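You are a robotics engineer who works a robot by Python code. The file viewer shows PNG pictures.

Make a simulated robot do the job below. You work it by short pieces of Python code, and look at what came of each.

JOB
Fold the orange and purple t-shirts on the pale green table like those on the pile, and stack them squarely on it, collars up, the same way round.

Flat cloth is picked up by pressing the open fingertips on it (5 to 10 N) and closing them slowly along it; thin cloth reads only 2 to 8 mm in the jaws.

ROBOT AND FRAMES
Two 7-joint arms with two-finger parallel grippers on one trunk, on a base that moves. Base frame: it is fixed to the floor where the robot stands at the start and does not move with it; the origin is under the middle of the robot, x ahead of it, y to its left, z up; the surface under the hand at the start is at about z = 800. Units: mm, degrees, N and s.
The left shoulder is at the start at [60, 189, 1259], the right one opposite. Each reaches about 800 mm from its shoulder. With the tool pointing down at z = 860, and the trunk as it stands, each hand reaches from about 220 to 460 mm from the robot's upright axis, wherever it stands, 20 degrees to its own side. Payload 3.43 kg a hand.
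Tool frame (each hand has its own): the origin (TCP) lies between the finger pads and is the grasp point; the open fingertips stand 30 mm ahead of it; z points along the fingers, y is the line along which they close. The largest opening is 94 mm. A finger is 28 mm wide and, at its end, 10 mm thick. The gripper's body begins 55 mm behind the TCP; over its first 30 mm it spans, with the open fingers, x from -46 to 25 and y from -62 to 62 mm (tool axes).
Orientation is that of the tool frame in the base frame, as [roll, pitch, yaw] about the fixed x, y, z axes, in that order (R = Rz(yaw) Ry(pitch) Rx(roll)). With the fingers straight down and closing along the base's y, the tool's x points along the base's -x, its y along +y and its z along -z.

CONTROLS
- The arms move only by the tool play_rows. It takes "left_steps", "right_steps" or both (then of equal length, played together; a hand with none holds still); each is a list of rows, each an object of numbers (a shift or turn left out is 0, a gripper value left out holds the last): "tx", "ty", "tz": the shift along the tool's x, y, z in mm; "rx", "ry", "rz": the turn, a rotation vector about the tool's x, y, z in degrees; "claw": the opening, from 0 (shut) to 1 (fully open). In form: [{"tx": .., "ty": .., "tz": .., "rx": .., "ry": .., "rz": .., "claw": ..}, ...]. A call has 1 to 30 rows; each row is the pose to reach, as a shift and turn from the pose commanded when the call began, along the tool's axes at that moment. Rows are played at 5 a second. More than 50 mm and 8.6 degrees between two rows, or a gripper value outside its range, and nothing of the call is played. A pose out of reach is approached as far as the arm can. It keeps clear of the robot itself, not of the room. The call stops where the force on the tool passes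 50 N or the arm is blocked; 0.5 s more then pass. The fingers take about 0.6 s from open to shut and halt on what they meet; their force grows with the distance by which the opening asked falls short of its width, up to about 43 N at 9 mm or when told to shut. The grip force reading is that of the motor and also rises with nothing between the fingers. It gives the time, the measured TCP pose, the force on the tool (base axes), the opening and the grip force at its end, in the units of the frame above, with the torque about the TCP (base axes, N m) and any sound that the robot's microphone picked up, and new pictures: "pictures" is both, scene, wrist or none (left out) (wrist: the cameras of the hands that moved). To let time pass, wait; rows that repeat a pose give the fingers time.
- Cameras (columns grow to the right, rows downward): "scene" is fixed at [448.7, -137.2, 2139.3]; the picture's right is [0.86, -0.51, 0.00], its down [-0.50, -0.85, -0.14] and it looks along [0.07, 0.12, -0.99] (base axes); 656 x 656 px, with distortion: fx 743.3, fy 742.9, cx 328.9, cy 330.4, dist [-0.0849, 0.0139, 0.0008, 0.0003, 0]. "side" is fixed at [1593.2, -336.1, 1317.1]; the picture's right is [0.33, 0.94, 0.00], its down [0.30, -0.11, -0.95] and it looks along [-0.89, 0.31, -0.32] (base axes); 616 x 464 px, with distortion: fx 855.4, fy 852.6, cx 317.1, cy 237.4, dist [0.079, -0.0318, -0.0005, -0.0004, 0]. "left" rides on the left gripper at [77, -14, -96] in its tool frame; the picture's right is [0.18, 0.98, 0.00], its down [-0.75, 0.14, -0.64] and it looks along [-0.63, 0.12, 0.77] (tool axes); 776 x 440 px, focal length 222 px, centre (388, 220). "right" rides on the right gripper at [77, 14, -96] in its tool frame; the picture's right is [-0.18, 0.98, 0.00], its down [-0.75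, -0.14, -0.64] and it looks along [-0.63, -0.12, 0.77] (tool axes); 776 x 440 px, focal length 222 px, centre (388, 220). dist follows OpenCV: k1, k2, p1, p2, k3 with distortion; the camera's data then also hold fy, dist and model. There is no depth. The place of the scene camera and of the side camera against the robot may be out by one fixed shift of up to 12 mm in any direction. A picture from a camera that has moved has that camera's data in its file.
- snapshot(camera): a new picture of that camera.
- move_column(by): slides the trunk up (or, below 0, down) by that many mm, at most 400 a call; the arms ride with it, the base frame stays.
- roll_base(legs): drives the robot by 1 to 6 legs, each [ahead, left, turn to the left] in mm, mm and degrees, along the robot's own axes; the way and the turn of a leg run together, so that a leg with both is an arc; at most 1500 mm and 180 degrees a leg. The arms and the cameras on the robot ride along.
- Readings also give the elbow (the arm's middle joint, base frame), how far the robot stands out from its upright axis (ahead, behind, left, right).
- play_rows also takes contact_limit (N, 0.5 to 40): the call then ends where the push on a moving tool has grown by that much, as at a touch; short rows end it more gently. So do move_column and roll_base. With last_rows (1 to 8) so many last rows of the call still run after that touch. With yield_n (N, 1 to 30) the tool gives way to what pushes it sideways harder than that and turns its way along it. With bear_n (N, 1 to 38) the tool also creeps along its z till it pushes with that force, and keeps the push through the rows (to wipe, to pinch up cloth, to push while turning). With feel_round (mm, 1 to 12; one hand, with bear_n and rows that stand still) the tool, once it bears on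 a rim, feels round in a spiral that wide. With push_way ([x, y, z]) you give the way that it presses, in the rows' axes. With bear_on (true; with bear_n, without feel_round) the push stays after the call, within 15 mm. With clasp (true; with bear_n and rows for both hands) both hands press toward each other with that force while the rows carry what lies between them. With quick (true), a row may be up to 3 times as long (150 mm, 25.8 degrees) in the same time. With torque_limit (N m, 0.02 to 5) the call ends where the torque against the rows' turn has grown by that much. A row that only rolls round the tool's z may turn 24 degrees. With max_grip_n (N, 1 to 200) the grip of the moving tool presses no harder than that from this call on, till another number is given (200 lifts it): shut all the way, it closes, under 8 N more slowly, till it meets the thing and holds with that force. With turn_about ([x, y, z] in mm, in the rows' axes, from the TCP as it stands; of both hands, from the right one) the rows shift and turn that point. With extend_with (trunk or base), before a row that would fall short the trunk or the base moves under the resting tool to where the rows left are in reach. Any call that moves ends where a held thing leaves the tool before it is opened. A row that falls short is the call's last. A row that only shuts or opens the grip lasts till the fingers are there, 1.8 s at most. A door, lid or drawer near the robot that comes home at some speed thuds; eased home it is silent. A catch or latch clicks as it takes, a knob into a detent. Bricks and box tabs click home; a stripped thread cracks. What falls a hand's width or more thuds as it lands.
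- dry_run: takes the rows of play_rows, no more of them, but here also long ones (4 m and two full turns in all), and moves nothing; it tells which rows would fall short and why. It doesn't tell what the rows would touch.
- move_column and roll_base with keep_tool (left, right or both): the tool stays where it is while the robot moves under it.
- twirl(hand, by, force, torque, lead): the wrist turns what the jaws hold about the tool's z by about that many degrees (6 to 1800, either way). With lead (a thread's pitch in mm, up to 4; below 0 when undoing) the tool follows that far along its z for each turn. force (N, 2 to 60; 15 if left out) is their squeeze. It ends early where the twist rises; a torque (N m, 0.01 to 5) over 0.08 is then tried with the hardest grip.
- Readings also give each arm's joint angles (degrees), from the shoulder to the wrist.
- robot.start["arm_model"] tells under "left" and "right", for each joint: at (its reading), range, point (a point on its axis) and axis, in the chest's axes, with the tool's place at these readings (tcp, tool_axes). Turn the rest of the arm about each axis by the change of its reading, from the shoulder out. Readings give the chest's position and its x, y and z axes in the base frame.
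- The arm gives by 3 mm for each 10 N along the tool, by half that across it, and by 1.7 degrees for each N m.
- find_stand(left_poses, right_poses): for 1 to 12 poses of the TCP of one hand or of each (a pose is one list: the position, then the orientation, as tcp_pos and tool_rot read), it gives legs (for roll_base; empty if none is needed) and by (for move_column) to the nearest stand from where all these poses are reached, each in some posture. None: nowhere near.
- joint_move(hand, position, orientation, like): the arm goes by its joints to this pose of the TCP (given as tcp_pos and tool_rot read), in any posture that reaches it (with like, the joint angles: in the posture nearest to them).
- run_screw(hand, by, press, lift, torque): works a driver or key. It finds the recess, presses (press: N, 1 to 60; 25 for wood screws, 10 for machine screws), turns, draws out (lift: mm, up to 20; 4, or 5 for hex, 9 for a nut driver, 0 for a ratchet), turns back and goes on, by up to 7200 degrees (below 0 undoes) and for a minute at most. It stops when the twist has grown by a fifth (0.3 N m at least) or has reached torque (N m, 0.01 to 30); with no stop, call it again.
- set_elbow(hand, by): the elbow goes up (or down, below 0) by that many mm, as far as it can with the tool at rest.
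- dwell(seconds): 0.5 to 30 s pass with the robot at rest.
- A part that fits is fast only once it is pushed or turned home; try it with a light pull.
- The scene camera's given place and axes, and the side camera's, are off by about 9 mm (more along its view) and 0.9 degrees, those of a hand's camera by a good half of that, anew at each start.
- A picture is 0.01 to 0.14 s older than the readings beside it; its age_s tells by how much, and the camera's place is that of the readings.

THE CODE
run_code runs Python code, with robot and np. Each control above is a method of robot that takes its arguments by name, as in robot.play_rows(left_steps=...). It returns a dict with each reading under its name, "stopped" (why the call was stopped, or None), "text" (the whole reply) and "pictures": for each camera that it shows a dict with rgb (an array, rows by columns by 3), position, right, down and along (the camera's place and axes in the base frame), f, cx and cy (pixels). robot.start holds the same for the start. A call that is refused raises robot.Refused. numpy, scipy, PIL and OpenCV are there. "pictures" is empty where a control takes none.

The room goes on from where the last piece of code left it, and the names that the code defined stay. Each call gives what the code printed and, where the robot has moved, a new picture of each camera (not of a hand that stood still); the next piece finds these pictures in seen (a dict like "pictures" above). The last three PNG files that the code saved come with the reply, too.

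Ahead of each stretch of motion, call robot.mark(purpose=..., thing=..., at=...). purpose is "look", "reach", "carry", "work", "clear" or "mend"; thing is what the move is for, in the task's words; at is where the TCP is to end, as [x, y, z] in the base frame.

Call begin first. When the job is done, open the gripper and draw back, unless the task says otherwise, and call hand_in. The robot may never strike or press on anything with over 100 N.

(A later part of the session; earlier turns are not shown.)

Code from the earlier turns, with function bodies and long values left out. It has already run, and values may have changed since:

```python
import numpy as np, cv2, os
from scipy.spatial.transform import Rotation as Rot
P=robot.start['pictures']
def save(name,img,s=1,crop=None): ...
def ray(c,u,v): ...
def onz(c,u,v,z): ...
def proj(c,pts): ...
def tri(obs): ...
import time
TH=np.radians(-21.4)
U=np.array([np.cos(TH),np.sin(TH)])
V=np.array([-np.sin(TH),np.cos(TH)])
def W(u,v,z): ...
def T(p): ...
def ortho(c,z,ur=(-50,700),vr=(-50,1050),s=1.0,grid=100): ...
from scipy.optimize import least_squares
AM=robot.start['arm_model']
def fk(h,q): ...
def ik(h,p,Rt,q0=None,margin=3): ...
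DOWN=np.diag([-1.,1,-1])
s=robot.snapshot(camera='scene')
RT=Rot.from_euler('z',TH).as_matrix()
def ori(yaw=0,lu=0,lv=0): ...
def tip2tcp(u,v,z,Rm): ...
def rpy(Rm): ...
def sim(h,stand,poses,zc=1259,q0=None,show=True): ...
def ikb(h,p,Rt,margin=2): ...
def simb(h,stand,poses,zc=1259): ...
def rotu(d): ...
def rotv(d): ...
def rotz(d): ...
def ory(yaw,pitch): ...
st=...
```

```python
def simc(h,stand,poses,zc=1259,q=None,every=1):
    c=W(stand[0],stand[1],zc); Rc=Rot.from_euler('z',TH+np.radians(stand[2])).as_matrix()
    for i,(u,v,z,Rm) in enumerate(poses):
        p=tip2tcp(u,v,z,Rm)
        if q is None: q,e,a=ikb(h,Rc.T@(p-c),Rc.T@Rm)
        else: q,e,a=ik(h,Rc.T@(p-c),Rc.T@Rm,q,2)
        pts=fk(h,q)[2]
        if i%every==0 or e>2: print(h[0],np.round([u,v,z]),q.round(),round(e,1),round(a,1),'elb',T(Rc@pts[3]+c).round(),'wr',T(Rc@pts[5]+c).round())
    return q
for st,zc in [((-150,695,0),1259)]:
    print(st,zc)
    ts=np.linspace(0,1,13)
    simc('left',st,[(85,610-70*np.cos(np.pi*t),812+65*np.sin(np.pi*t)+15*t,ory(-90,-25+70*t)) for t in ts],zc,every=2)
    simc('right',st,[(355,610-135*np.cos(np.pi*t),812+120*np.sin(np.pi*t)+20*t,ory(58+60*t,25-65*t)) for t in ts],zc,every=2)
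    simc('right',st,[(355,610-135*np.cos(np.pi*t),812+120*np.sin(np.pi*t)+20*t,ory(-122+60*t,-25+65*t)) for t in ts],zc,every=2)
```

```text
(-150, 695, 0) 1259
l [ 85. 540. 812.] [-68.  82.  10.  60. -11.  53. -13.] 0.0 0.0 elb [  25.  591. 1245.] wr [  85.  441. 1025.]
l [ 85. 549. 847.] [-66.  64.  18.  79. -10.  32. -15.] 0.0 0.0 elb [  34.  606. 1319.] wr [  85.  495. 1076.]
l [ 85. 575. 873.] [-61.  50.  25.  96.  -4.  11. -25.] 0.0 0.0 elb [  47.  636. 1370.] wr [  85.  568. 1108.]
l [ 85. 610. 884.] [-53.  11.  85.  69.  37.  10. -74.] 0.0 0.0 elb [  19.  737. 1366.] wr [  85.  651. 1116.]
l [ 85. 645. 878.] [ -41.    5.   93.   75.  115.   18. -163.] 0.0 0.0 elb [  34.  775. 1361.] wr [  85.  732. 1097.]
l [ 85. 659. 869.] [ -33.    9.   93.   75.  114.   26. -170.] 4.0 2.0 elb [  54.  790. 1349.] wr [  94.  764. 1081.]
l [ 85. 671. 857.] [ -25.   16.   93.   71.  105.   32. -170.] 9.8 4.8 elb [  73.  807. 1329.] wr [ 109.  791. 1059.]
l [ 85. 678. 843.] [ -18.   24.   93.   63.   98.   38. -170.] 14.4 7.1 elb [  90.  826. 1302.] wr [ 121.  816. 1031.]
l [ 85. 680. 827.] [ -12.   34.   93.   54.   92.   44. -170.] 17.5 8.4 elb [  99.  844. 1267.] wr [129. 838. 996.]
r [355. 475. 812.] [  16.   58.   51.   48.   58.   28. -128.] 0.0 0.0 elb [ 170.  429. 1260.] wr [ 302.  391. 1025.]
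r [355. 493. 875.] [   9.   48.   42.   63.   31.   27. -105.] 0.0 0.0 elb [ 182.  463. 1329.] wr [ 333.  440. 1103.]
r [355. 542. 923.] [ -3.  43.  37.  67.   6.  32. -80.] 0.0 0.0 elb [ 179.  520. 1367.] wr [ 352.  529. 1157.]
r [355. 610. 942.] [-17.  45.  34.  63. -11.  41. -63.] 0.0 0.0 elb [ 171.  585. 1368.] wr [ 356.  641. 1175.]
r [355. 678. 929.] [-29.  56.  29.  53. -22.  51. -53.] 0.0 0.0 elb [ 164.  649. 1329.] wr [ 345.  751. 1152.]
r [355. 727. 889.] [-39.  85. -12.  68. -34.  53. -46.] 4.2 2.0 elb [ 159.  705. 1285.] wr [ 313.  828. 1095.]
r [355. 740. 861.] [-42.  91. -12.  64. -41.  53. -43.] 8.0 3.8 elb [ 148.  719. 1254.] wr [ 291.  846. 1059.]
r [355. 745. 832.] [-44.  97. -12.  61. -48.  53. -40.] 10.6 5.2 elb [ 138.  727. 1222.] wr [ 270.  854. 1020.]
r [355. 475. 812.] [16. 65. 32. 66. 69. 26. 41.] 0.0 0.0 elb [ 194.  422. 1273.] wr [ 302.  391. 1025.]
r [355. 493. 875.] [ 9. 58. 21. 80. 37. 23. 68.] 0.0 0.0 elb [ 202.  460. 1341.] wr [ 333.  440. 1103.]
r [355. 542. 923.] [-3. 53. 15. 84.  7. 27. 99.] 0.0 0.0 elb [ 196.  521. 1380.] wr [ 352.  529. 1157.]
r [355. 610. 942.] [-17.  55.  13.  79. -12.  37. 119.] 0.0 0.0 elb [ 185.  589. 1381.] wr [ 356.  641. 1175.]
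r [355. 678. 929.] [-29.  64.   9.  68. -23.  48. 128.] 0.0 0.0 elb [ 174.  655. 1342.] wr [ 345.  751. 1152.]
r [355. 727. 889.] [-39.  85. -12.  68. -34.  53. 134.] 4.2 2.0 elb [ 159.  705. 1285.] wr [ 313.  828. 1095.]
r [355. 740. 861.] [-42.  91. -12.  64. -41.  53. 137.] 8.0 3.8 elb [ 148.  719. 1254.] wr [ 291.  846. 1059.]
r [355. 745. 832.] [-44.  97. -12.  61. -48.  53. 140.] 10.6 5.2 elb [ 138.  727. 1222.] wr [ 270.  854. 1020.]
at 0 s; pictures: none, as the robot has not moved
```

```python
ST=dict(robot.start)
LOG=[]
def upd(r):
    for k,v in r.items():
        if k not in('pictures','text'): ST[k]=v
    LOG.append({k:v for k,v in r.items() if k!='pictures'})
    return r
def pose(h):
    return np.array(ST[h+'_tcp_pos'],float),Rot.from_euler('xyz',ST[h+'_tool_rot'],degrees=True).as_matrix()
def tip(h):
    p,Rm=pose(h); return T(p+30*Rm[:,2])
def status():
    b=ST['robot x, y, heading']
    print('t',ST['t'],'stopped',ST.get('stopped'),'base',T([b[0],b[1]]).round(),round(b[2]-np.degrees(TH),1),'chest z',ST['chest position'][2])
    for h in('left','right'):
        print(' ',h,'tip',tip(h).round(1),'dir',(RT.T@pose(h)[1][:,2]).round(2),'w',ST[h+'_width'],'gf',ST[h+'_finger_force'],'F',ST[h+'_wrist_force'],'q',np.round(ST[h+'_joint angles']))
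def leg_to(u,v,hd):
    b=ST['robot x, y, heading']; th0=np.radians(b[2]); d=W(u,v,0)[:2]-np.array(b[:2])
    d=np.array([[np.cos(th0),np.sin(th0)],[-np.sin(th0),np.cos(th0)]])@d
    th=TH+np.radians(hd)-th0
    if abs(th)>1e-4:
        Vm=np.array([[np.sin(th),-(1-np.cos(th))],[1-np.cos(th),np.sin(th)]])/th
        d=np.linalg.solve(Vm,d)
    return [float(round(d[0],1)),float(round(d[1],1)),float(round(np.degrees(th),2))]
lg=leg_to(-155,688,0); print(lg)
robot.mark(purpose='reach',thing='orange t-shirt',at=W(188,611,1100).round().tolist())
r=upd(robot.roll_base(legs=[lg])); print(r['text']); status()
```

```text
[326.1, 410.4, -21.3]
t: 3.2
left_tcp_pos: [860.0, 359.2, 1120.3]
left_tool_rot: [179.9, 0.3, 158.2]
left_wrist_force: [0.3, -0.1, -0.6]
left_wrist_torque: [0.0, 0.04, 0.0]
left_width: 94.0
left_finger_force: 0.1
left_joint angles: [1.5, 16.6, 18.4, 108.0, -0.2, 36.6, -1.2]
left_elbow: [680.0, 427.1, 1521.0]
right_tcp_pos: [686.8, 131.8, 1100.8]
right_tool_rot: [179.7, 0.4, 158.2]
right_wrist_force: [-0.2, -0.1, 0.2]
right_wrist_torque: [0.01, -0.03, 0.0]
right_width: 94.0
right_finger_force: 0.1
right_joint angles: [-21.6, 12.3, 19.1, 121.5, 0.1, 26.6, 21.5]
right_elbow: [531.0, 133.1, 1532.1]
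trunk travel left (down, up): [-831.0, 159.0]
robot x, y, heading: [402.1, 330.5, -21.9]
stands out: [460.0, 260.0, 260.0, 280.0]
chest position: [399.6, 330.7, 1258.5]
chest axes: [[0.9278, -0.3731, -0.0003], [0.3731, 0.9278, 0.0007], [0.0, -0.0008, 1.0]]
t 3.2 stopped None base [-144.  683.] -0.5 chest z 1258.5
  left tip [ 272.   876.9 1090.3] dir [ 0.01  0.   -1.  ] w 94.0 gf 0.1 F [0.3, -0.1, -0.6] q [  2.  17.  18. 108.  -0.  37.  -1.]
  right tip [ 193.7  602.1 1070.8] dir [ 0.01  0.01 -1.  ] w 94.0 gf 0.1 F [-0.2, -0.1, 0.2] q [-22.  12.  19. 122.   0.  27.  22.]
at 3 s; pictures: scene, right, left, side
```

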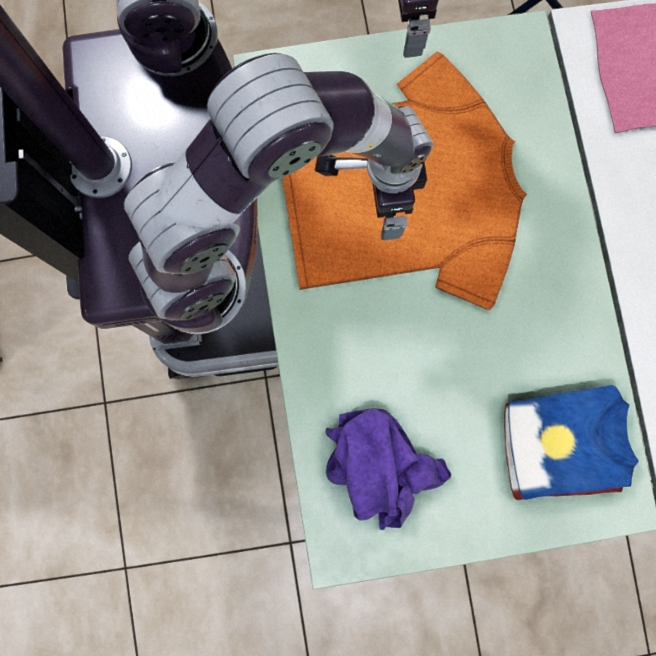

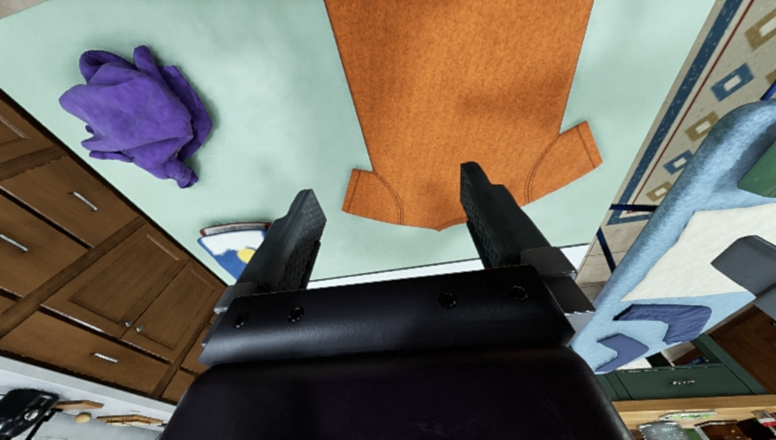

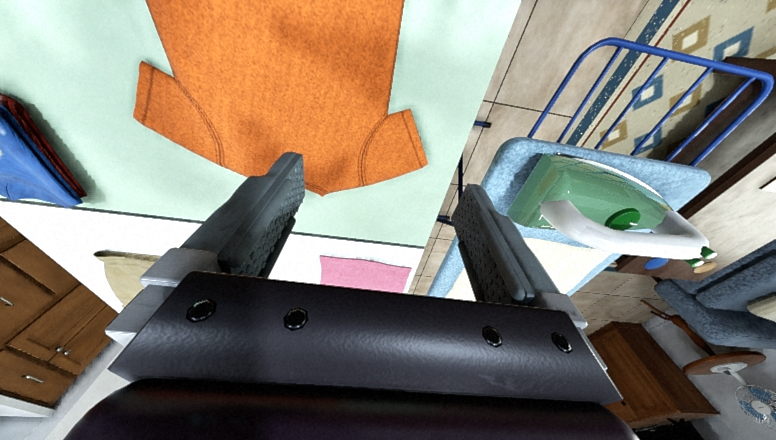

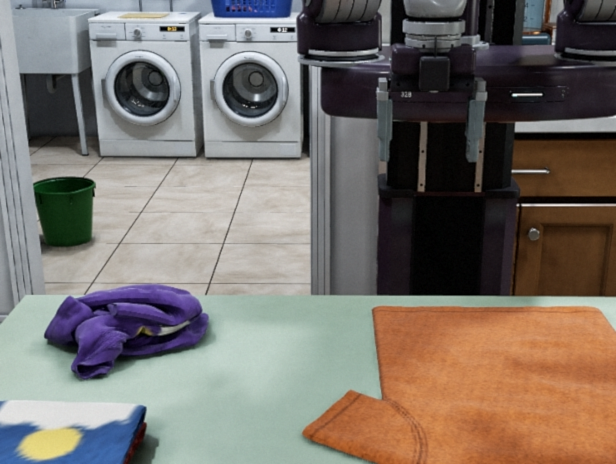

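```python
P1=dict(seen)
def gridcrop(img,crop,s,step=20):
    im=cv2.resize(img[crop[1]:crop[3],crop[0]:crop[2]],None,fx=s,fy=s,interpolation=cv2.INTER_CUBIC); ov=im.copy()
    xs=range((crop[0]//step+1)*step,crop[2],step); ys=range((crop[1]//step+1)*step,crop[3],step)
    for x in xs: X=int((x-crop[0]+.5)*s); cv2.line(ov,(X,0),(X,im.shape[0]),(255,0,0),1)
    for y in ys: Y=int((y-crop[1]+.5)*s); cv2.line(ov,(0,Y),(im.shape[1],Y),(255,0,0),1)
    im=cv2.addWeighted(im,.75,ov,.25,0)
    for x in xs: cv2.putText(im,str(x),(int((x-crop[0]+.5)*s)+2,12),0,0.4,(255,0,0),1)
    for y in ys: cv2.putText(im,str(y),(2,int((y-crop[1]+.5)*s)-2),0,0.4,(255,0,0),1)
    return im
def omask(img):
    f=img.astype(float); return (f[...,0]-f[...,1])/(f.sum(-1)+30)
def corner(img,x,y,w=4):
    g=cv2.GaussianBlur(omask(img).astype('f4'),(0,0),0.8)
    c=cv2.cornerSubPix(np.clip(g,-0.02,0.18),np.array([[[x,y]]],'f4'),(w,w),(-1,-1),(3,40,0.01))
    return c[0,0].round(1)
views=dict(S=P['scene'],Sd=P['side'],L0=P['left'],R0=P['right'],L1=P1['left'],R1=P1['right'])
raw={'hemR':dict(S=(300,289),Sd=(373,308),L0=(342,152),R0=(509,182)),
'hemL':dict(S=(274,121),Sd=(598,307),R0=(652,204)),
'pitR':dict(S=(441,267),L1=(174,77),R1=(372,171)),
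'pitL':dict(S=(408,100),L1=(388,114),R1=(560,134)),
'slR1':dict(S=(436,287),Sd=(351,391),L1=(140,61),R1=(353,169)),
'slR2':dict(S=(490,310),Sd=(303,433),L1=(134,119),R1=(342,210)),
'slL1':dict(S=(397,84),L1=(411,109),R1=(587,120)),
'slL2':dict(S=(438,52),L1=(427,163),R1=(603,162)),
'nL':dict(S=(515,141),L1=(324,196)),
'nR':dict(S=(526,194),R1=(440,231))}
obs={}
for n,d in raw.items():
    obs[n]={k:corner(views[k]['rgb'],*p) for k,p in d.items()}
    print(n,{k:(tuple(v),d[k]) for k,v in obs[n].items()})
    print('   ',tri([(views[k],*p) for k,p in obs[n].items()]))
save('a.png',np.vstack([ortho(P1['left'],812,(0,700),(300,1500),0.8),ortho(P1['right'],812,(0,700),(300,1500),0.8)]))
save('b.png',np.hstack([gridcrop(P['scene']['rgb'],(180,220,260,300),6,10),gridcrop(P1['scene']['rgb'],(360,180,440,260),6,10)]))
```

```text
hemR {'S': ((np.float32(299.7), np.float32(288.9)), (300, 289)), 'Sd': ((np.float32(371.9), np.float32(308.6)), (373, 308)), 'L0': ((np.float32(341.5), np.float32(151.8)), (342, 152)), 'R0': ((np.float32(508.6), np.float32(181.0)), (509, 182))}
    (array([529.4, 123. , 814. ]), [11.7, 3.5, 7.2, 7.8])
hemL {'S': ((np.float32(273.5), np.float32(120.9)), (274, 121)), 'Sd': ((np.float32(598.4), np.float32(308.9)), (598, 307)), 'R0': ((np.float32(651.3), np.float32(203.8)), (652, 204))}
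    (array([644.9, 423.3, 820.2]), [11.0, 0.8, 11.3])
pitR {'S': ((np.float32(439.1), np.float32(267.7)), (441, 267)), 'L1': ((np.float32(173.3), np.float32(76.6)), (174, 77)), 'R1': ((np.float32(372.0), np.float32(170.9)), (372, 171))}
    (array([777.6,  26.7, 794.3]), [7.1, 6.8, 10.2])
pitL {'S': ((np.float32(406.9), np.float32(99.5)), (408, 100)), 'L1': ((np.float32(387.6), np.float32(114.1)), (388, 114)), 'R1': ((np.float32(559.2), np.float32(133.4)), (560, 134))}
    (array([896.6, 347.4, 797.5]), [14.7, 6.9, 10.5])
slR1 {'S': ((np.float32(435.1), np.float32(286.7)), (436, 287)), 'Sd': ((np.float32(349.3), np.float32(389.9)), (351, 391)), 'L1': ((np.float32(141.4), np.float32(60.6)), (140, 61)), 'R1': ((np.float32(352.8), np.float32(168.5)), (353, 169))}
    (array([748.2,   2. , 809.6]), [10.6, 6.6, 5.7, 11.3])
slR2 {'S': ((np.float32(489.4), np.float32(309.4)), (490, 310)), 'Sd': ((np.float32(301.6), np.float32(433.0)), (303, 433)), 'L1': ((np.float32(132.6), np.float32(115.6)), (134, 119)), 'R1': ((np.float32(341.4), np.float32(209.4)), (342, 210))}
    (array([812.8, -82.7, 806.7]), [11.8, 4.8, 6.6, 12.2])
slL1 {'S': ((np.float32(396.6), np.float32(83.7)), (397, 84)), 'L1': ((np.float32(409.3), np.float32(108.6)), (411, 109)), 'R1': ((np.float32(585.5), np.float32(120.5)), (587, 120))}
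    (array([893.4, 384.4, 803.9]), [16.1, 8.0, 10.0])
slL2 {'S': ((np.float32(436.8), np.float32(51.1)), (438, 52)), 'L1': ((np.float32(427.3), np.float32(163.1)), (427, 163)), 'R1': ((np.float32(601.8), np.float32(161.3)), (603, 162))}
    (array([1000.3,  407.6,  798.7]), [17.6, 6.3, 12.2])
nL {'S': ((np.float32(514.5), np.float32(141.3)), (515, 141)), 'L1': ((np.float32(321.7), np.float32(195.8)), (324, 196))}
    (array([1043.7,  162.1,  774.7]), [1.5, 1.5])
nR {'S': ((np.float32(526.1), np.float32(193.6)), (526, 194)), 'R1': ((np.float32(438.6), np.float32(230.5)), (440, 231))}
    (array([1007.7,   69.3,  783.8]), [11.3, 11.3])
at 3 s; pictures: a.png, b.png
```

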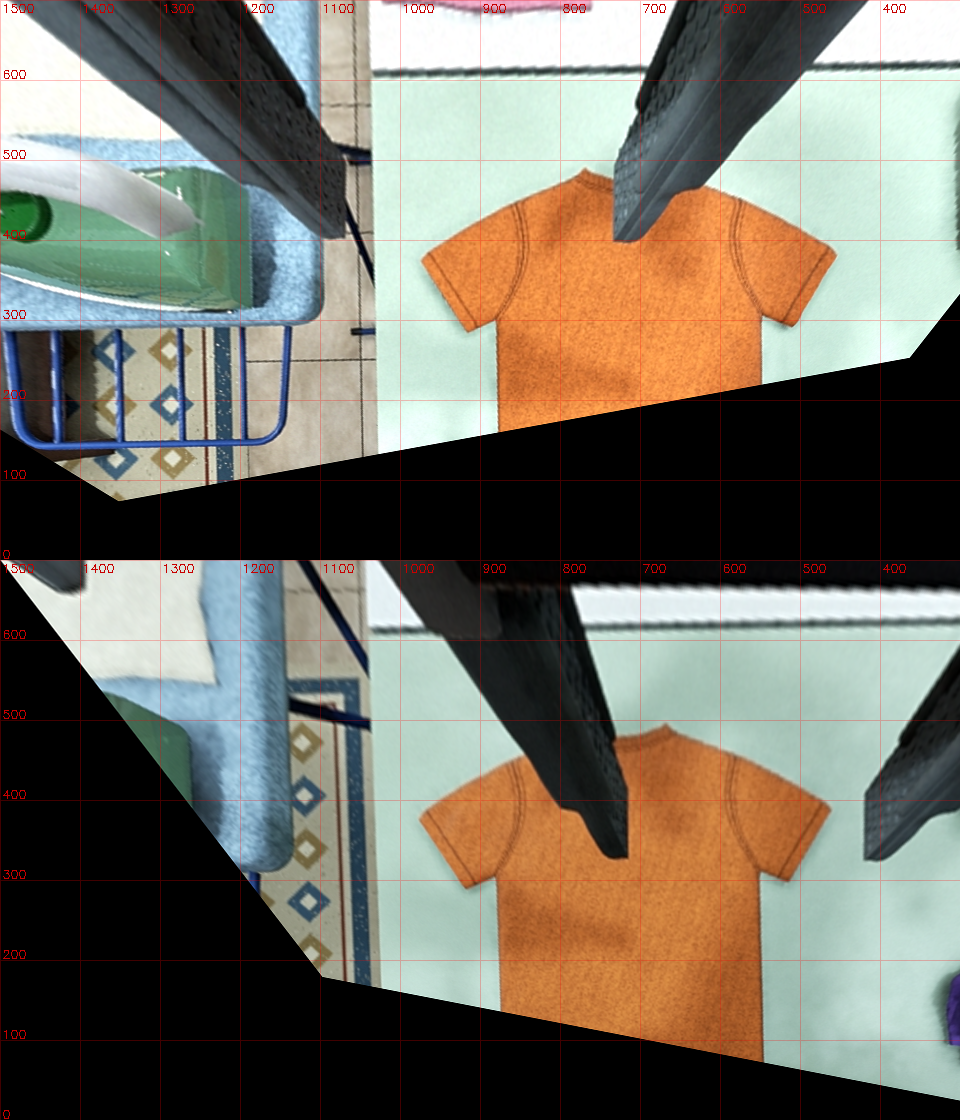

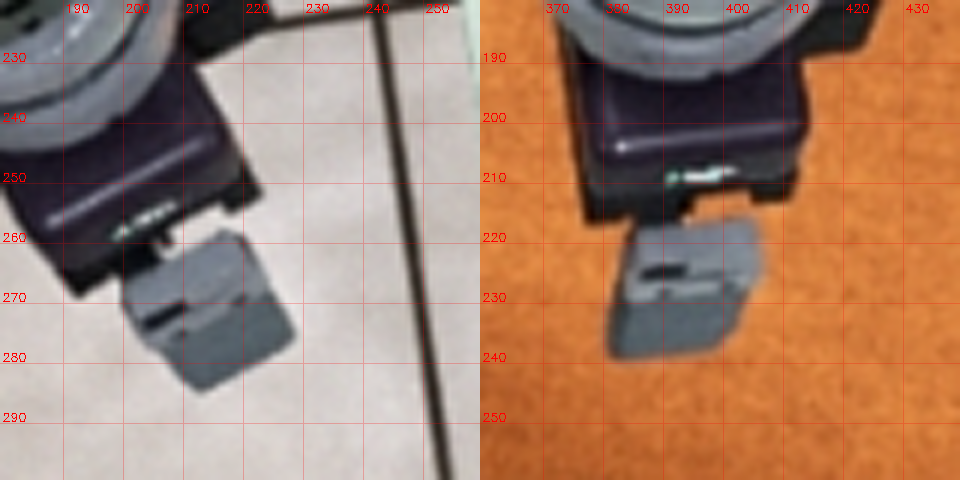

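```python
np.set_printoptions(suppress=True,precision=1,linewidth=160)
def adj(c,d):
    c=dict(c); R=np.array([c['right'],c['down'],c['along']],float)
    u,_,vt=np.linalg.svd(R); R=u@vt
    c['position']=np.array(c['position'])+R.T@d[:3]
    R2=Rot.from_rotvec(np.radians(d[3:])).as_matrix()@R
    c['right'],c['down'],c['along']=R2; return c
def toolpt(r,h,p): return np.array(r[h+'_tcp_pos'])+Rot.from_euler('xyz',r[h+'_tool_rot'],degrees=True).as_matrix()@np.array(p,float)
r0=robot.start; r1=dict(ST)
known=[('S',toolpt(r0,'left',(0,-57,30)),(220.7,280.3),1.5),('S',toolpt(r1,'right',(0,-57,30)),(390.3,238.5),1.5),
('Sd',toolpt(r0,'right',(0,-52,30)),(163,122),2.5),('Sd',toolpt(r0,'right',(0,52,30)),(233,121),2.5),
('Sd',toolpt(r0,'left',(0,-52,30)),(355,103),2.5),('Sd',toolpt(r0,'left',(0,52,30)),(421,100),2.5),
('Sd',toolpt(r1,'right',(0,-52,30)),(385,162),2.5),('Sd',toolpt(r1,'right',(0,52,30)),(472,163),2.5)]
obs['tNR']=dict(S=(313,588.5),Sd=(24,295.5),R0=(220,97))
obs['tNL']=dict(S=(233.5,55.5),R0=(742,188))
vcam=dict(S='scene',Sd='side',L0='left',R0='right',L1='left',R1='right')
CN=['scene','side','left','right']
def bundle(z0=None):
    names=list(obs); vn=[v for v in views if vcam[v] in('left','right')]
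    X0=np.array([onz(views['S'],*obs[n]['S'],812)[:2] for n in names])
    def unpack(x): return {c:x[6*i:6*i+6] for i,c in enumerate(CN)},x[24],x[25:25+2*len(names)].reshape(-1,2),x[25+2*len(names):].reshape(-1,3)
    def f(x):
        D,z,X,dv=unpack(x); cs={k:adj(v,D[vcam[k]]) for k,v in views.items()}
        for k,d in zip(vn,dv): cs[k]['position']=cs[k]['position']+d
        res=[]
        for n,p in zip(names,X):
            for k,px in obs[n].items(): res+=list((proj(cs[k],[*p,z-(4 if n[0]=='t' else 0)])[0]-px)/0.9)
        for k,p,px,s in known: res+=list((proj(cs[k],p)[0]-px)/s)
        for c in CN:
            k=1 if c in('scene','side') else .55
            res+=list(D[c][:3]/(7*k))+list(D[c][3:]/(.6*k))
        res+=list(dv.ravel()/2)
        if z0: res.append((z-z0)/1)
        return np.array(res)
    r=least_squares(f,np.r_[np.zeros(24),812,X0.ravel(),np.zeros(3*len(vn))],loss='soft_l1')
    D,z,X,dv=unpack(r.x); print('z',z,'rms',np.sqrt(np.mean(r.fun**2)))
    for c in CN: print(c,np.round(D[c],2).tolist())
    print(dv)
    PT={n:T([*p,z]) for n,p in zip(names,X)}
    for n in names: print(n,PT[n])
    return D,PT
CAL,PT=bundle()
for k,p,px,s in known: print(k,proj(adj(views[k],CAL[vcam[k]]),p)[0],px)
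```

```text
z 810.44641855118 rms 0.6178250811057833
scene [-2.73, -1.94, -3.25, -0.42, 0.35, 0.82]
side [0.59, -5.19, 2.06, 0.36, -0.45, -0.45]
left [-1.86, -0.25, 1.5, -0.01, -0.13, 0.16]
right [-0.59, -0.19, -5.77, -0.12, 0.78, 0.09]
[[ 0.3  0.1  0.1]
 [ 0.1 -0.6  0.7]
 [-0.2 -0.4 -0.5]
 [-0.5  0.8 -0. ]]
hemR [ 48.4 541.7 810.4]
hemL [ 43.  871.2 810.4]
pitR [307.5 545.1 810.4]
pitL [300.9 879.1 810.4]
slR1 [293.8 508.5 810.4]
slR2 [384.1 454.1 810.4]
slL1 [286.2 914.3 810.4]
slL2 [374.1 971.9 810.4]
nL [490.1 767.9 810.4]
nR [492.1 662.1 810.4]
tNR [ -3.2  11.8 810.4]
tNL [ -21.2 1022.3  810.4]
S [221.1 280. ] (220.7, 280.3)
S [389.1 238.2] (390.3, 238.5)
Sd [161.8 122.7] (163, 122)
Sd [231.1 117.6] (233, 121)
Sd [356.  106.6] (355, 103)
Sd [419.4 101.8] (421, 100)
Sd [385.4 160.4] (385, 162)
Sd [472.2 160.1] (472, 163)
at 3 s; pictures: none, as the robot has not moved
```

```python
PW={n:W(*p) for n,p in PT.items()}
O=PW['tNR'][:2].copy(); TH=TH+np.radians(1.05)
U=np.array([np.cos(TH),np.sin(TH)]); V=np.array([-np.sin(TH),np.cos(TH)]); RT=Rot.from_euler('z',TH).as_matrix()
PT={n:T(p) for n,p in PW.items()}
for n in PT: print(n,PT[n])
def cam(name,src=None): return adj((src or seen)[name],CAL[name])
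Sc,Sdc,L0c,R0c=[cam(n,P) for n in CN]; L1c,R1c=cam('left',P1),cam('right',P1)
x,e=tri([(Sc,509,404),(Sdc,146,407),(L0c,168,221)]); print('pile top NL',T(x),e)
x,e=tri([(Sc,523,498),(L0c,63,187),(R1c,198,240)]); print('pile top NR',T(x),e)
x,e=tri([(Sc,558.3,442),(Sdc,50,444),(L0c,124,228.5)]); print('sun',T(x),e)
x,e=tri([(Sc,613,385.5),(L1c,80,203)]); print('pile top FL',T(x),e)
save('a.png',ortho(Sc,845,(330,660),(30,330),3,50))
save('b.png',gridcrop(P1['left']['rgb'],(0,80,120,220),7))
save('c.png',gridcrop(P1['right']['rgb'],(40,30,280,290),4))
status()
```

```text
hemR [ 61.3 528.9 810.4]
hemL [ 61.9 858.4 810.4]
pitR [320.4 527.5 810.4]
pitL [320.  861.6 810.4]
slR1 [306.  491.2 810.4]
slR2 [395.3 435.2 810.4]
slL1 [305.8 897.1 810.4]
slL2 [394.8 953.1 810.4]
nL [507.1 747.  810.4]
nR [507.1 641.2 810.4]
tNR [  0.    0.  810.4]
tNL [   0.5 1010.7  810.4]
pile top NL [391.6 263.8 839.7] [3.1, 2.2, 1.2]
pile top NR [384.8  99.1 846.7] [2.1, 0.9, 1.3]
sun [464.4 182.7 842.1] [1.5, 2.5, 1.8]
pile top FL [582.7 262.8 840.8] [1.9, 1.9]
t 3.2 stopped None base [-129.  674.] -1.6 chest z 1258.5
  left tip [ 291.   859.9 1090.3] dir [ 0.  0. -1.] w 94.0 gf 0.1 F [0.3, -0.1, -0.6] q [  2.  17.  18. 108.  -0.  37.  -1.]
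  right tip [ 207.7  586.6 1070.8] dir [ 0.  0. -1.] w 94.0 gf 0.1 F [-0.2, -0.1, 0.2] q [-22.  12.  19. 122.   0.  27.  22.]
at 3 s; pictures: a.png, b.png, c.png
```

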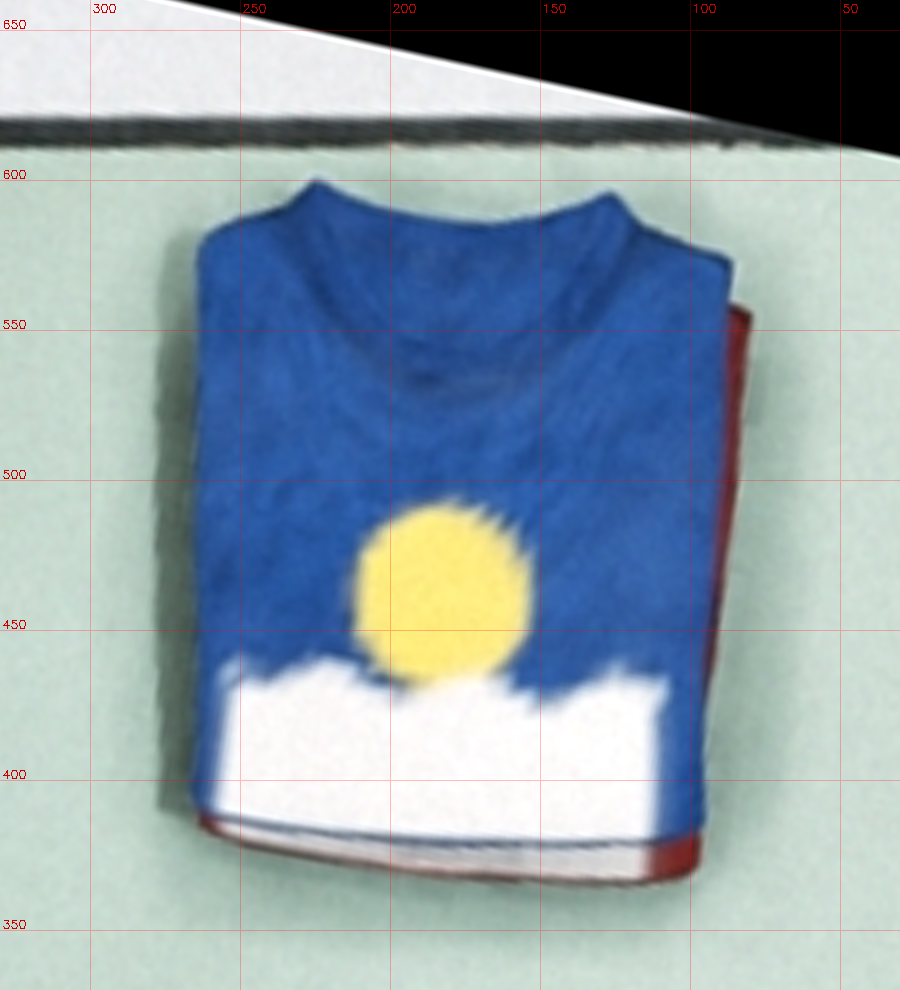

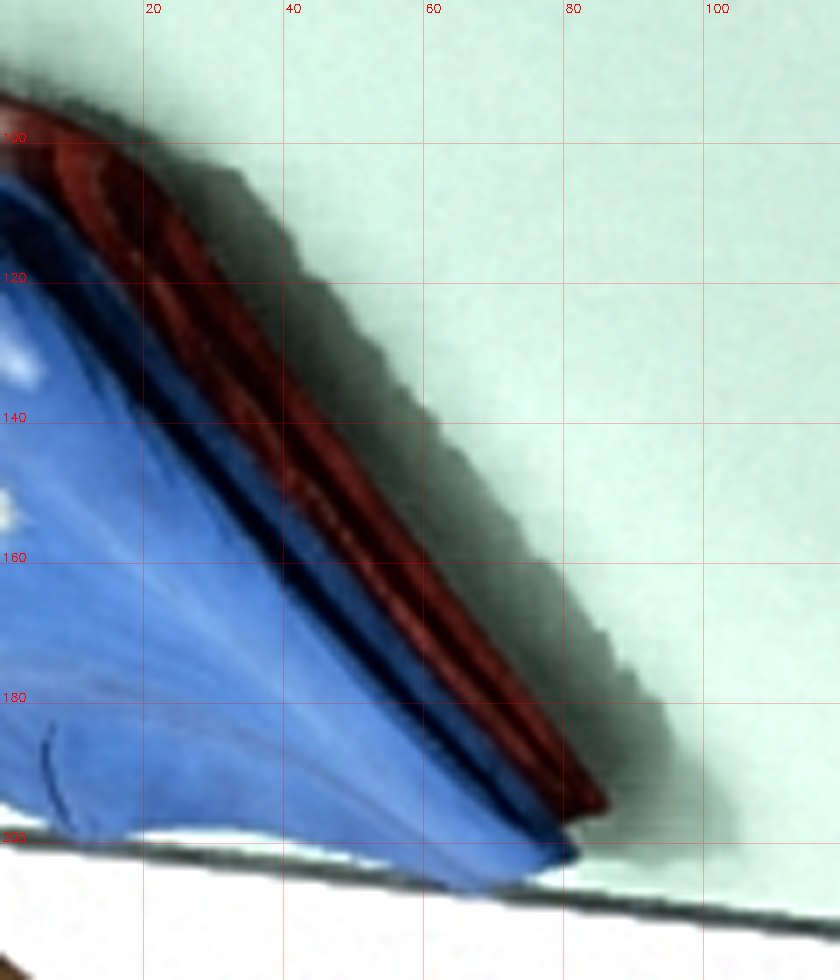

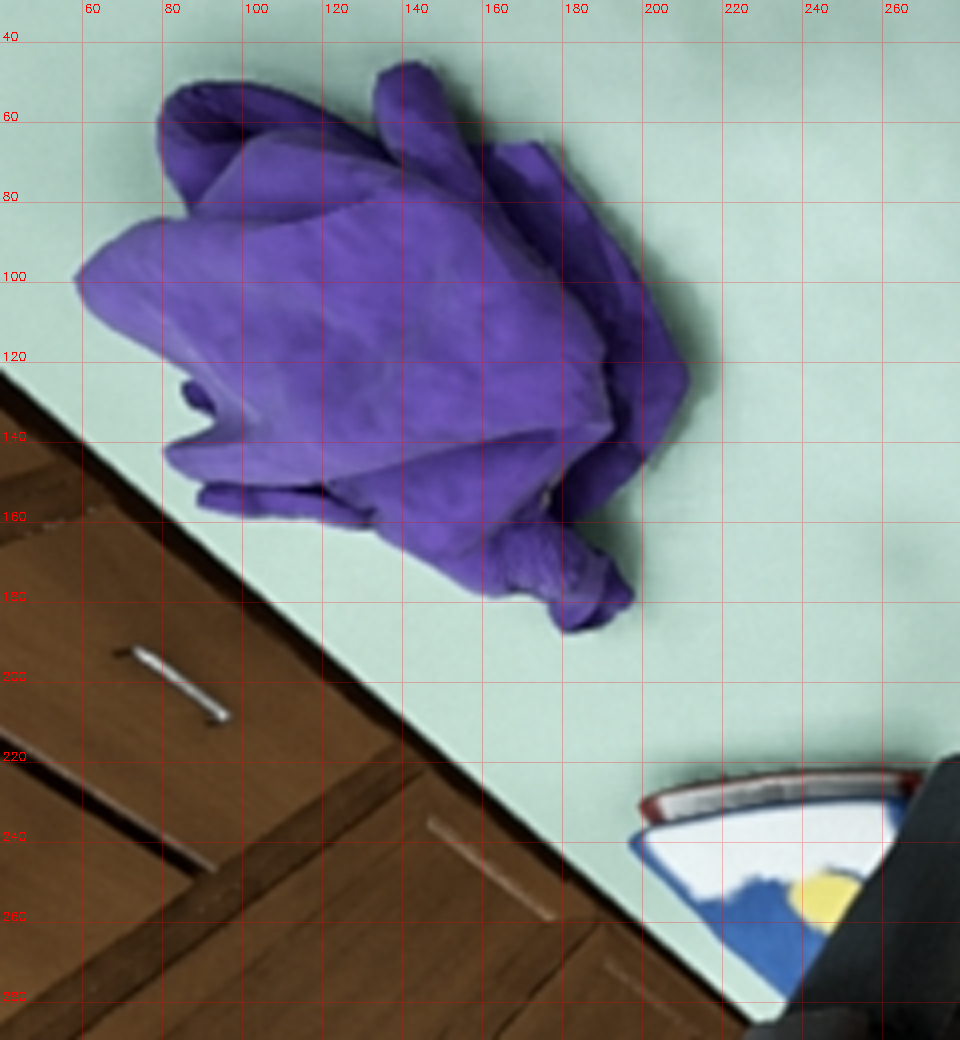

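```python
from scipy.interpolate import PchipInterpolator, CubicSpline
from scipy.spatial.transform import RotationSpline, Slerp
ZT=807.
CMD={}
def cur(h): return CMD.get(h) or pose(h)
def K(u,v,z,Rm,w=None,off=(0,0,30)):
    """pose with the tool point `off` (default: between the fingertips) at table point u,v,z; w opening in mm"""
    return (W(u,v,z)-Rm@np.array(off,float),Rm,w)
def rows_of(h,ps):
    p0,R0=cur(h); rows=[]
    for p,Rm,w in ps:
        d=R0.T@(p-p0); rv=np.degrees(Rot.from_matrix(R0.T@Rm).as_rotvec())
        row=dict(zip(('tx','ty','tz','rx','ry','rz'),[float(round(x,2)) for x in (*d,*rv)]))
        if w is not None: row['claw']=float(np.clip(w/94,0,1))
        rows.append(row)
    return rows
def steps(h,ps):
    q=[cur(h)]+[x[:2] for x in ps]
    return round(max(np.linalg.norm(a[0]-b[0]) for a,b in zip(q,q[1:])),1),round(max(np.degrees(Rot.from_matrix(a[1].T@b[1]).magnitude()) for a,b in zip(q,q[1:])),1)
def ease(n,k=0.6):
    t=np.arange(1,n+1)/n; return (1-k)*t+k*(3*t*t-2*t**3)
def path(h,keys,n,ts=None,k=0.6,start=None,w0=None):
    p0,R0=(start or cur(h))[:2]
    ks=[(p0,R0,w0)]+list(keys)
    tp=np.array([x[0]+30*x[1][:,2] for x in ks]); rs=Rot.from_matrix(np.array([x[1] for x in ks]))
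    if ts is None:
        d=np.maximum(np.linalg.norm(np.diff(tp,axis=0),axis=1)/50,np.degrees((rs[:-1].inv()*rs[1:]).magnitude())/8.6)+1e-3
        ts=np.r_[0,np.cumsum(d)]/d.sum()
    else: ts=np.r_[0,ts]
    e=np.clip(ease(n,k),0,1)
    tt=np.array([T(x) for x in tp])
    pp=PchipInterpolator(ts,tt)(e); RR=Slerp(ts,rs)(np.clip(e,ts[0],ts[-1])).as_matrix()
    ws=[x[2] for x in ks]
    if all(w is None for w in ws[1:]): ww=[None]*n
    else:
        if ws[0] is None: ws[0]=ST[h+'_width']
        for i in range(1,len(ws)):
            if ws[i] is None: ws[i]=ws[i-1]
        ww=np.interp(e,ts,ws)
    return [(W(*p)-30*Rm[:,2],Rm,w) for p,Rm,w in zip(pp,RR,ww)]
def dry(left=None,right=None):
    kw={h+'_steps':rows_of(h,ps) for h,ps in(('left',left),('right',right)) if ps}
    t=robot.dry_run(**kw)['text']; print({h:steps(h,ps) for h,ps in(('left',left),('right',right)) if ps},t); return t
def play(left=None,right=None,quiet=False,**kw):
    hs={h:ps for h,ps in(('left',left),('right',right)) if ps}
    r=upd(robot.play_rows(**{h+'_steps':rows_of(h,ps) for h,ps in hs.items()},**kw))
    for h,ps in hs.items():
        err=np.linalg.norm(pose(h)[0]-ps[-1][0])
        if r['stopped'] or 'bear_n' in kw or 'yield_n' in kw or err>4:
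            CMD.pop(h,None)
            if err>4 and not quiet: print(h,'off by',round(err,1))
        else: CMD[h]=ps[-1][:2]
    extra=[l for l in r['text'].split('\n') if not l.startswith(('t:','left_','right_','trunk','robot x','stands','chest'))]
    if extra: print(extra)
    if not quiet: status()
    return r
def mark(purpose,thing,k): robot.mark(purpose=purpose,thing=thing,at=[float(round(x)) for x in (k[0] if isinstance(k,tuple) else k)])
def arc(M0,M1,hgt,Rf,off,n,k=0.6):
    M0=np.array(M0,float);M1=np.array(M1,float); out=[]
    for t in ease(n,k):
        s=(1-np.cos(np.pi*t))/2; m=M0+(M1-M0)*s; m[2]+=hgt*np.sin(np.pi*t)
        out.append(K(*m,Rf(t),None,off))
    return out
RnR=lambda t: ory(-90,-20+68*t)
RfR=lambda t: rotv(-12*t*t)@ory(58+58*t,20-62*t)
gL=K(98,547,ZT+8,RnR(0),52); gR=K(360,478,ZT+8,RfR(0),52)
def back(k,d,w=None): return (k[0]-d*k[1][:,2],k[1],k[2] if w is None else w)
aL=path('left',[back(gL,50)],18); aR=path('right',[back(gR,50)],18)
dry(aL,aR)
fL=arc((98,560,ZT+13),(98,655,ZT+12),42,RnR,(14,0,30),12); fR=arc((366,488,ZT+13),(366,722,ZT+14),105,RfR,(-14,0,30),12)
dry(aL[1::2]+[gL]+fL,aR[1::2]+[gR]+fR)
```

```text
{'left': (np.float64(32.8), np.float64(6.5)), 'right': (np.float64(20.5), np.float64(4.5))} every row is in reach
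{'left': (np.float64(65.5), np.float64(13.0)), 'right': (np.float64(50.0), np.float64(9.2))} left hand would fall short: row 17, 18, 19, 20, 21, 22 (row 17: joint 3 at its end (1 is at the shoulder); short by 16.0 mm and 6.0 degrees; another posture of the arm reaches the last pose; with extend_with the robot looks for a place from which the rows are in reach)
right hand would fall short: row 19, 20, 21, 22 (row 19: the arm would meet the other arm; short by 11.0 mm and 3.0 degrees; another posture of the arm reaches the last pose; with extend_with the robot looks for a place from which the rows are in reach)
at 3 s; pictures: scene, side
```

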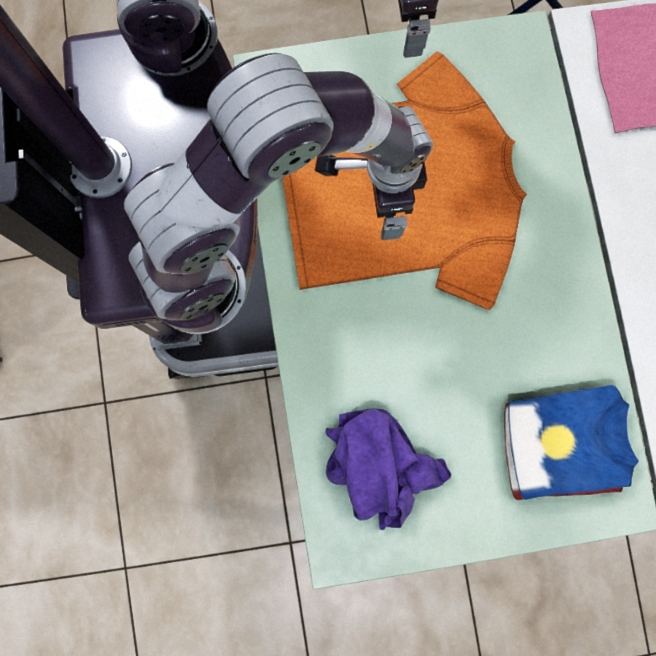

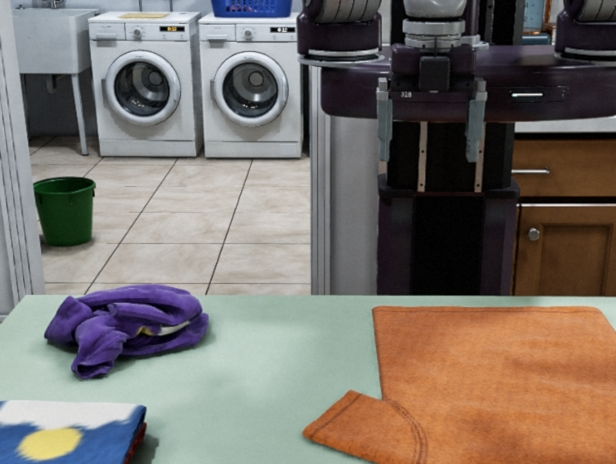

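```python
def short(t): 
    import re
    return re.sub(r'; (another posture|with extend_with|no other|the trunk|a shift)[^)]*\)',')',t).replace(' (1 is at the shoulder)','')
def dry(left=None,right=None,tag=''):
    kw={h+'_steps':rows_of(h,ps) for h,ps in(('left',left),('right',right)) if ps}
    t=robot.dry_run(**kw)['text']; print(tag,{h[0]:tuple(map(float,steps(h,ps))) for h,ps in(('left',left),('right',right)) if ps},short(t)); return t
for c1,c2,end in [(8,0,48),(14,0,48),(14,8,48),(20,10,48),(20,10,40),(10,5,40)]:
    RnR=lambda t: rotv(-(c1*np.sin(np.pi*t)+c2*t))@ory(-90,-20+(20+end)*t)
    fL=arc((98,560,ZT+13),(98,655,ZT+12),42,RnR,(14,0,30),16); fR=arc((366,488,ZT+13),(366,722,ZT+14),105,RfR,(-14,0,30),16)
    dry(aL[1::2]+[gL]+fL,aR[1::2]+[gR]+fR,(c1,c2,end))
```

```text
(8, 0, 48) {'l': (65.5, 13.0), 'r': (50.0, 9.0)} left hand would fall short: row 17, 18, 19, 20, 21, 22 (row 17: the arm would meet the robot's body; short by 10.0 mm and 4.0 degrees)
right hand would fall short: row 22, 23, 24, 25, 26 (row 22: the arm would meet the other arm; short by 15.0 mm and 4.0 degrees)
(14, 0, 48) {'l': (65.5, 13.0), 'r': (50.0, 9.0)} left hand would fall short: row 15, 16, 18, 19, 20, 21, 22, 23, 24, 25, 26 (row 15: the arm would meet the robot's body; short by 13.0 mm and 6.0 degrees)
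right hand would fall short: row 23, 24, 25, 26 (row 23: the arm would meet the other arm; short by 23.0 mm and 6.0 degrees)
(14, 8, 48) {'l': (65.5, 13.0), 'r': (50.0, 9.0)} left hand would fall short: row 14, 20, 21, 22, 23, 24, 25, 26 (row 14: the arm would meet the robot's body; short by 6.0 mm and 3.0 degrees)
right hand would fall short: row 23, 24, 25, 26 (row 23: the arm would meet the other arm; short by 17.0 mm and 4.0 degrees)
(20, 10, 48) {'l': (65.5, 13.0), 'r': (50.0, 9.0)} left hand would fall short: row 20, 21, 22, 23, 24, 25, 26 (row 20: joint 3, 5 at its end; short by 5.0 mm and 2.0 degrees)
right hand would fall short: row 23, 24, 25, 26 (row 23: joint 6 at its end; short by 9.0 mm and 2.0 degrees)
(20, 10, 40) {'l': (65.5, 13.0), 'r': (50.0, 9.0)} left hand would fall short: row 13, 14, 21, 22, 23, 24, 25, 26 (row 13: the arm would meet the other arm; short by 4.0 mm and 3.0 degrees)
right hand would fall short: row 23, 24, 25, 26 (row 23: joint 6 at its end; short by 9.0 mm and 2.0 degrees)
(10, 5, 40) {'l': (65.5, 13.0), 'r': (50.0, 9.0)} left hand would fall short: row 15, 16, 17, 18, 20, 21, 22, 23, 24, 25, 26 (row 15: the arm would meet the robot's body; short by 5.0 mm and 2.0 degrees)
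right hand would fall short: row 16, 23, 24, 25, 26 (row 16: the arm would meet the other arm; short by 10.0 mm and 2.0 degrees)
at 3 s; pictures: scene, side
```

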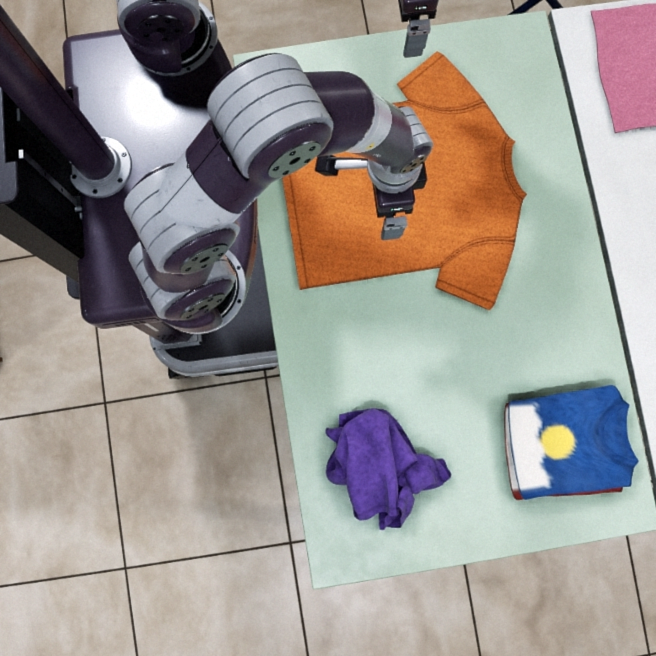

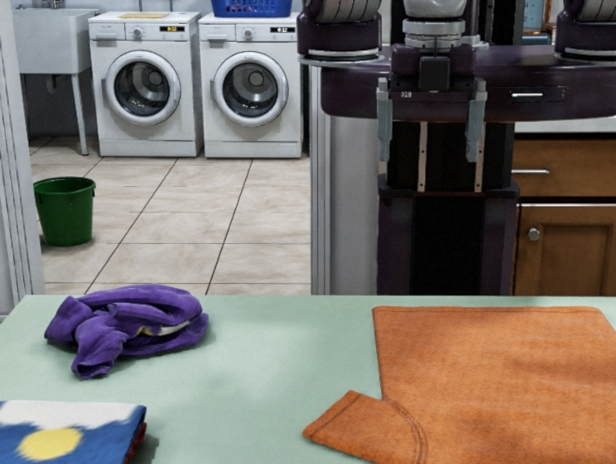

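```python
import re, itertools
def emul(ps,stand=None,dz=0):
    """poses as they would lie to the robot if it stood at stand (u,v,heading) with the trunk dz higher"""
    b=ST['robot x, y, heading']; c0=np.array([b[0],b[1],0])
    if stand is None: c1=c0; Rz=np.eye(3)
    else: c1=W(stand[0],stand[1],0); Rz=rotz(b[2]-np.degrees(TH)-stand[2])
    return [(c0+Rz@(p-c1)-[0,0,dz],Rz@Rm,w) for p,Rm,w in ps]
def score(left=None,right=None):
    kw={h+'_steps':rows_of(h,ps) for h,ps in(('left',left),('right',right)) if ps}
    t=robot.dry_run(**kw)['text']
    if t.startswith('every'): return 'OK'
    return ' | '.join(f"{m[0][0]} {len(m[1].split(','))}x r{m[2]} {m[3]} {m[4]}mm" for m in re.findall(r'(left|right) hand would fall short: row ([\d, ]+) \(row (\d+): (.*?); short by ([\d.]+)',t.replace(' (1 is at the shoulder)',''))) or t
def trial(stand,dz,Ls,Rs,n=5):
    Ls=emul(Ls,stand,dz); Rs=emul(Rs,stand,dz)
    return score(path('left',[back(Ls[0],50)],n)+Ls,path('right',[back(Rs[0],50)],n)+Rs)
t0=time.time()
RfR=lambda t: rotv(-18*t*t)@ory(58+58*t,20-60*t)
fR=[gR]+arc((366,488,ZT+13),(366,722,ZT+14),105,RfR,(-14,0,30),14)
for stand,dz in [(None,0),(None,80),((-175,674,0),0),((-175,674,0),-60)]:
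  for y0,y1,p0,p1,c1 in [(-90,-90,-20,35,0),(-90,-90,-10,40,4),(-90,-60,-20,45,0),(-70,-60,-20,45,0),(-90,-90,0,45,-6)]:
    Rn=lambda t: rotv(-c1*np.sin(np.pi*t))@ory(y0+(y1-y0)*t,p0+(p1-p0)*t)
    fL=[K(98,547,ZT+8,Rn(0))]+arc((98,560,ZT+13),(98,655,ZT+12),42,Rn,(14,0,30),14)
    print(stand,dz,(y0,y1,p0,p1,c1),trial(stand,dz,fL,fR))
print(time.time()-t0)
```

```text
None 0 (-90, -90, -20, 35, 0) l 4x r17 joint 3, 7 at its end 13.0mm | r 4x r17 the arm would meet the other arm 28.0mm
None 0 (-90, -90, -10, 40, 4) r 4x r17 the arm would meet the other arm 26.0mm
None 0 (-90, -60, -20, 45, 0) l 7x r14 joint 3 at its end 16.0mm | r 4x r17 the arm would meet the other arm 28.0mm
None 0 (-70, -60, -20, 45, 0) l 7x r14 joint 3 at its end 17.0mm | r 5x r16 the arm would meet the other arm 13.0mm
None 0 (-90, -90, 0, 45, -6) l 5x r16 joint 3, 7 at its end 5.0mm | r 4x r17 the arm would meet the other arm 15.0mm
None 80 (-90, -90, -20, 35, 0) l 1x r12 the arm would meet the other arm 9.0mm | r 4x r11 the arm would meet the other arm 23.0mm
None 80 (-90, -90, -10, 40, 4) r 5x r16 the arm would meet the other arm 4.0mm
None 80 (-90, -60, -20, 45, 0) r 9x r11 the arm would meet the other arm 22.0mm
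None 80 (-70, -60, -20, 45, 0) r 9x r12 the arm would meet the other arm 22.0mm
None 80 (-90, -90, 0, 45, -6) l 5x r16 joint 3, 7 at its end 12.0mm | r 5x r16 the arm would meet the other arm 4.0mm
(-175, 674, 0) 0 (-90, -90, -20, 35, 0) l 1x r20 joint 3, 7 at its end 6.0mm | r 3x r18 the arm would meet the other arm 26.0mm
(-175, 674, 0) 0 (-90, -90, -10, 40, 4) r 3x r18 joint 6 at its end 24.0mm
(-175, 674, 0) 0 (-90, -60, -20, 45, 0) l 6x r14 joint 3 at its end 5.0mm | r 3x r18 joint 6 at its end 22.0mm
(-175, 674, 0) 0 (-70, -60, -20, 45, 0) l 6x r14 joint 3 at its end 7.0mm | r 3x r18 the arm would meet the other arm 25.0mm
(-175, 674, 0) 0 (-90, -90, 0, 45, -6) l 2x r19 joint 3, 7 at its end 9.0mm | r 3x r18 joint 6 at its end 18.0mm
(-175, 674, 0) -60 (-90, -90, -20, 35, 0) r 3x r18 joint 6 at its end 20.0mm
(-175, 674, 0) -60 (-90, -90, -10, 40, 4) r 3x r18 joint 6 at its end 20.0mm
(-175, 674, 0) -60 (-90, -60, -20, 45, 0) l 4x r17 joint 3, 7 at its end 10.0mm | r 3x r18 joint 6 at its end 20.0mm
(-175, 674, 0) -60 (-70, -60, -20, 45, 0) l 5x r15 joint 3 at its end 14.0mm | r 3x r18 joint 6 at its end 20.0mm
(-175, 674, 0) -60 (-90, -90, 0, 45, -6) l 1x r20 joint 3, 7 at its end 7.0mm | r 3x r18 joint 6 at its end 20.0mm
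9.358297109603882
at 3 s; pictures: scene, side
```

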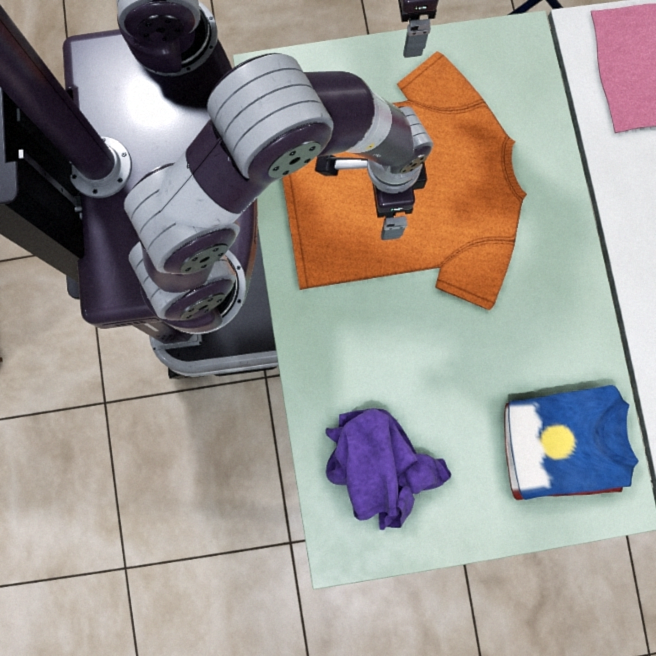

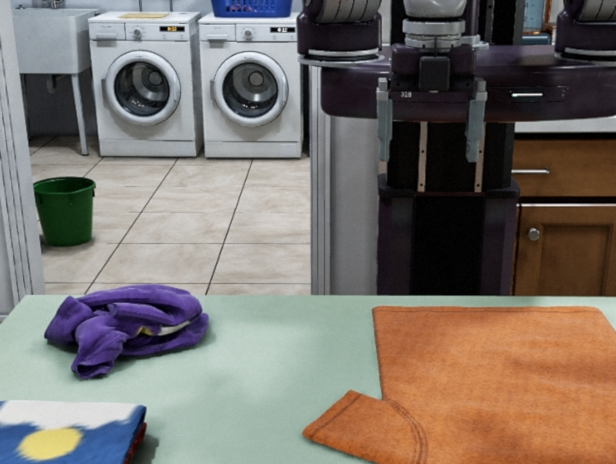

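```python
RnR=lambda t: rotv(-4*np.sin(np.pi*t))@ory(-90,-10+50*t)
fL=[K(98,546,ZT+8,RnR(0))]+arc((98,560,ZT+9),(98,655,ZT+12),42,RnR,(14,0,30),14)
for y1,p1,c2 in [(116,-28,0),(116,-25,8),(100,-28,5),(100,-25,15),(90,-25,10),(90,-20,10),(116,-32,0),(125,-32,0)]:
    Rf=lambda t: rotv(-c2*t*t)@ory(58+(y1-58)*t,20+(p1-20)*t)
    fR=[gR]+arc((366,488,ZT+13),(366,722,ZT+14),105,Rf,(-14,0,30),14)
    print((y1,p1,c2),(RT.T@Rf(1)[:,2]*100).round(),trial(None,0,fL,fR))
```

```text
(116, -28, 0) [ 21. -42. -88.] OK
(116, -25, 8) [ 31. -38. -87.] OK
(100, -28, 5) [ 16. -46. -87.] r 2x r19 joint 6 at its end 8.0mm
(100, -25, 15) [ 31. -42. -86.] OK
(90, -25, 10) [ 16. -42. -89.] OK
(90, -20, 10) [ 16. -34. -93.] OK
(116, -32, 0) [ 23. -48. -85.] r 1x r20 joint 6 at its end 13.0mm
(125, -32, 0) [ 30. -43. -85.] OK
at 3 s; pictures: scene, side
```

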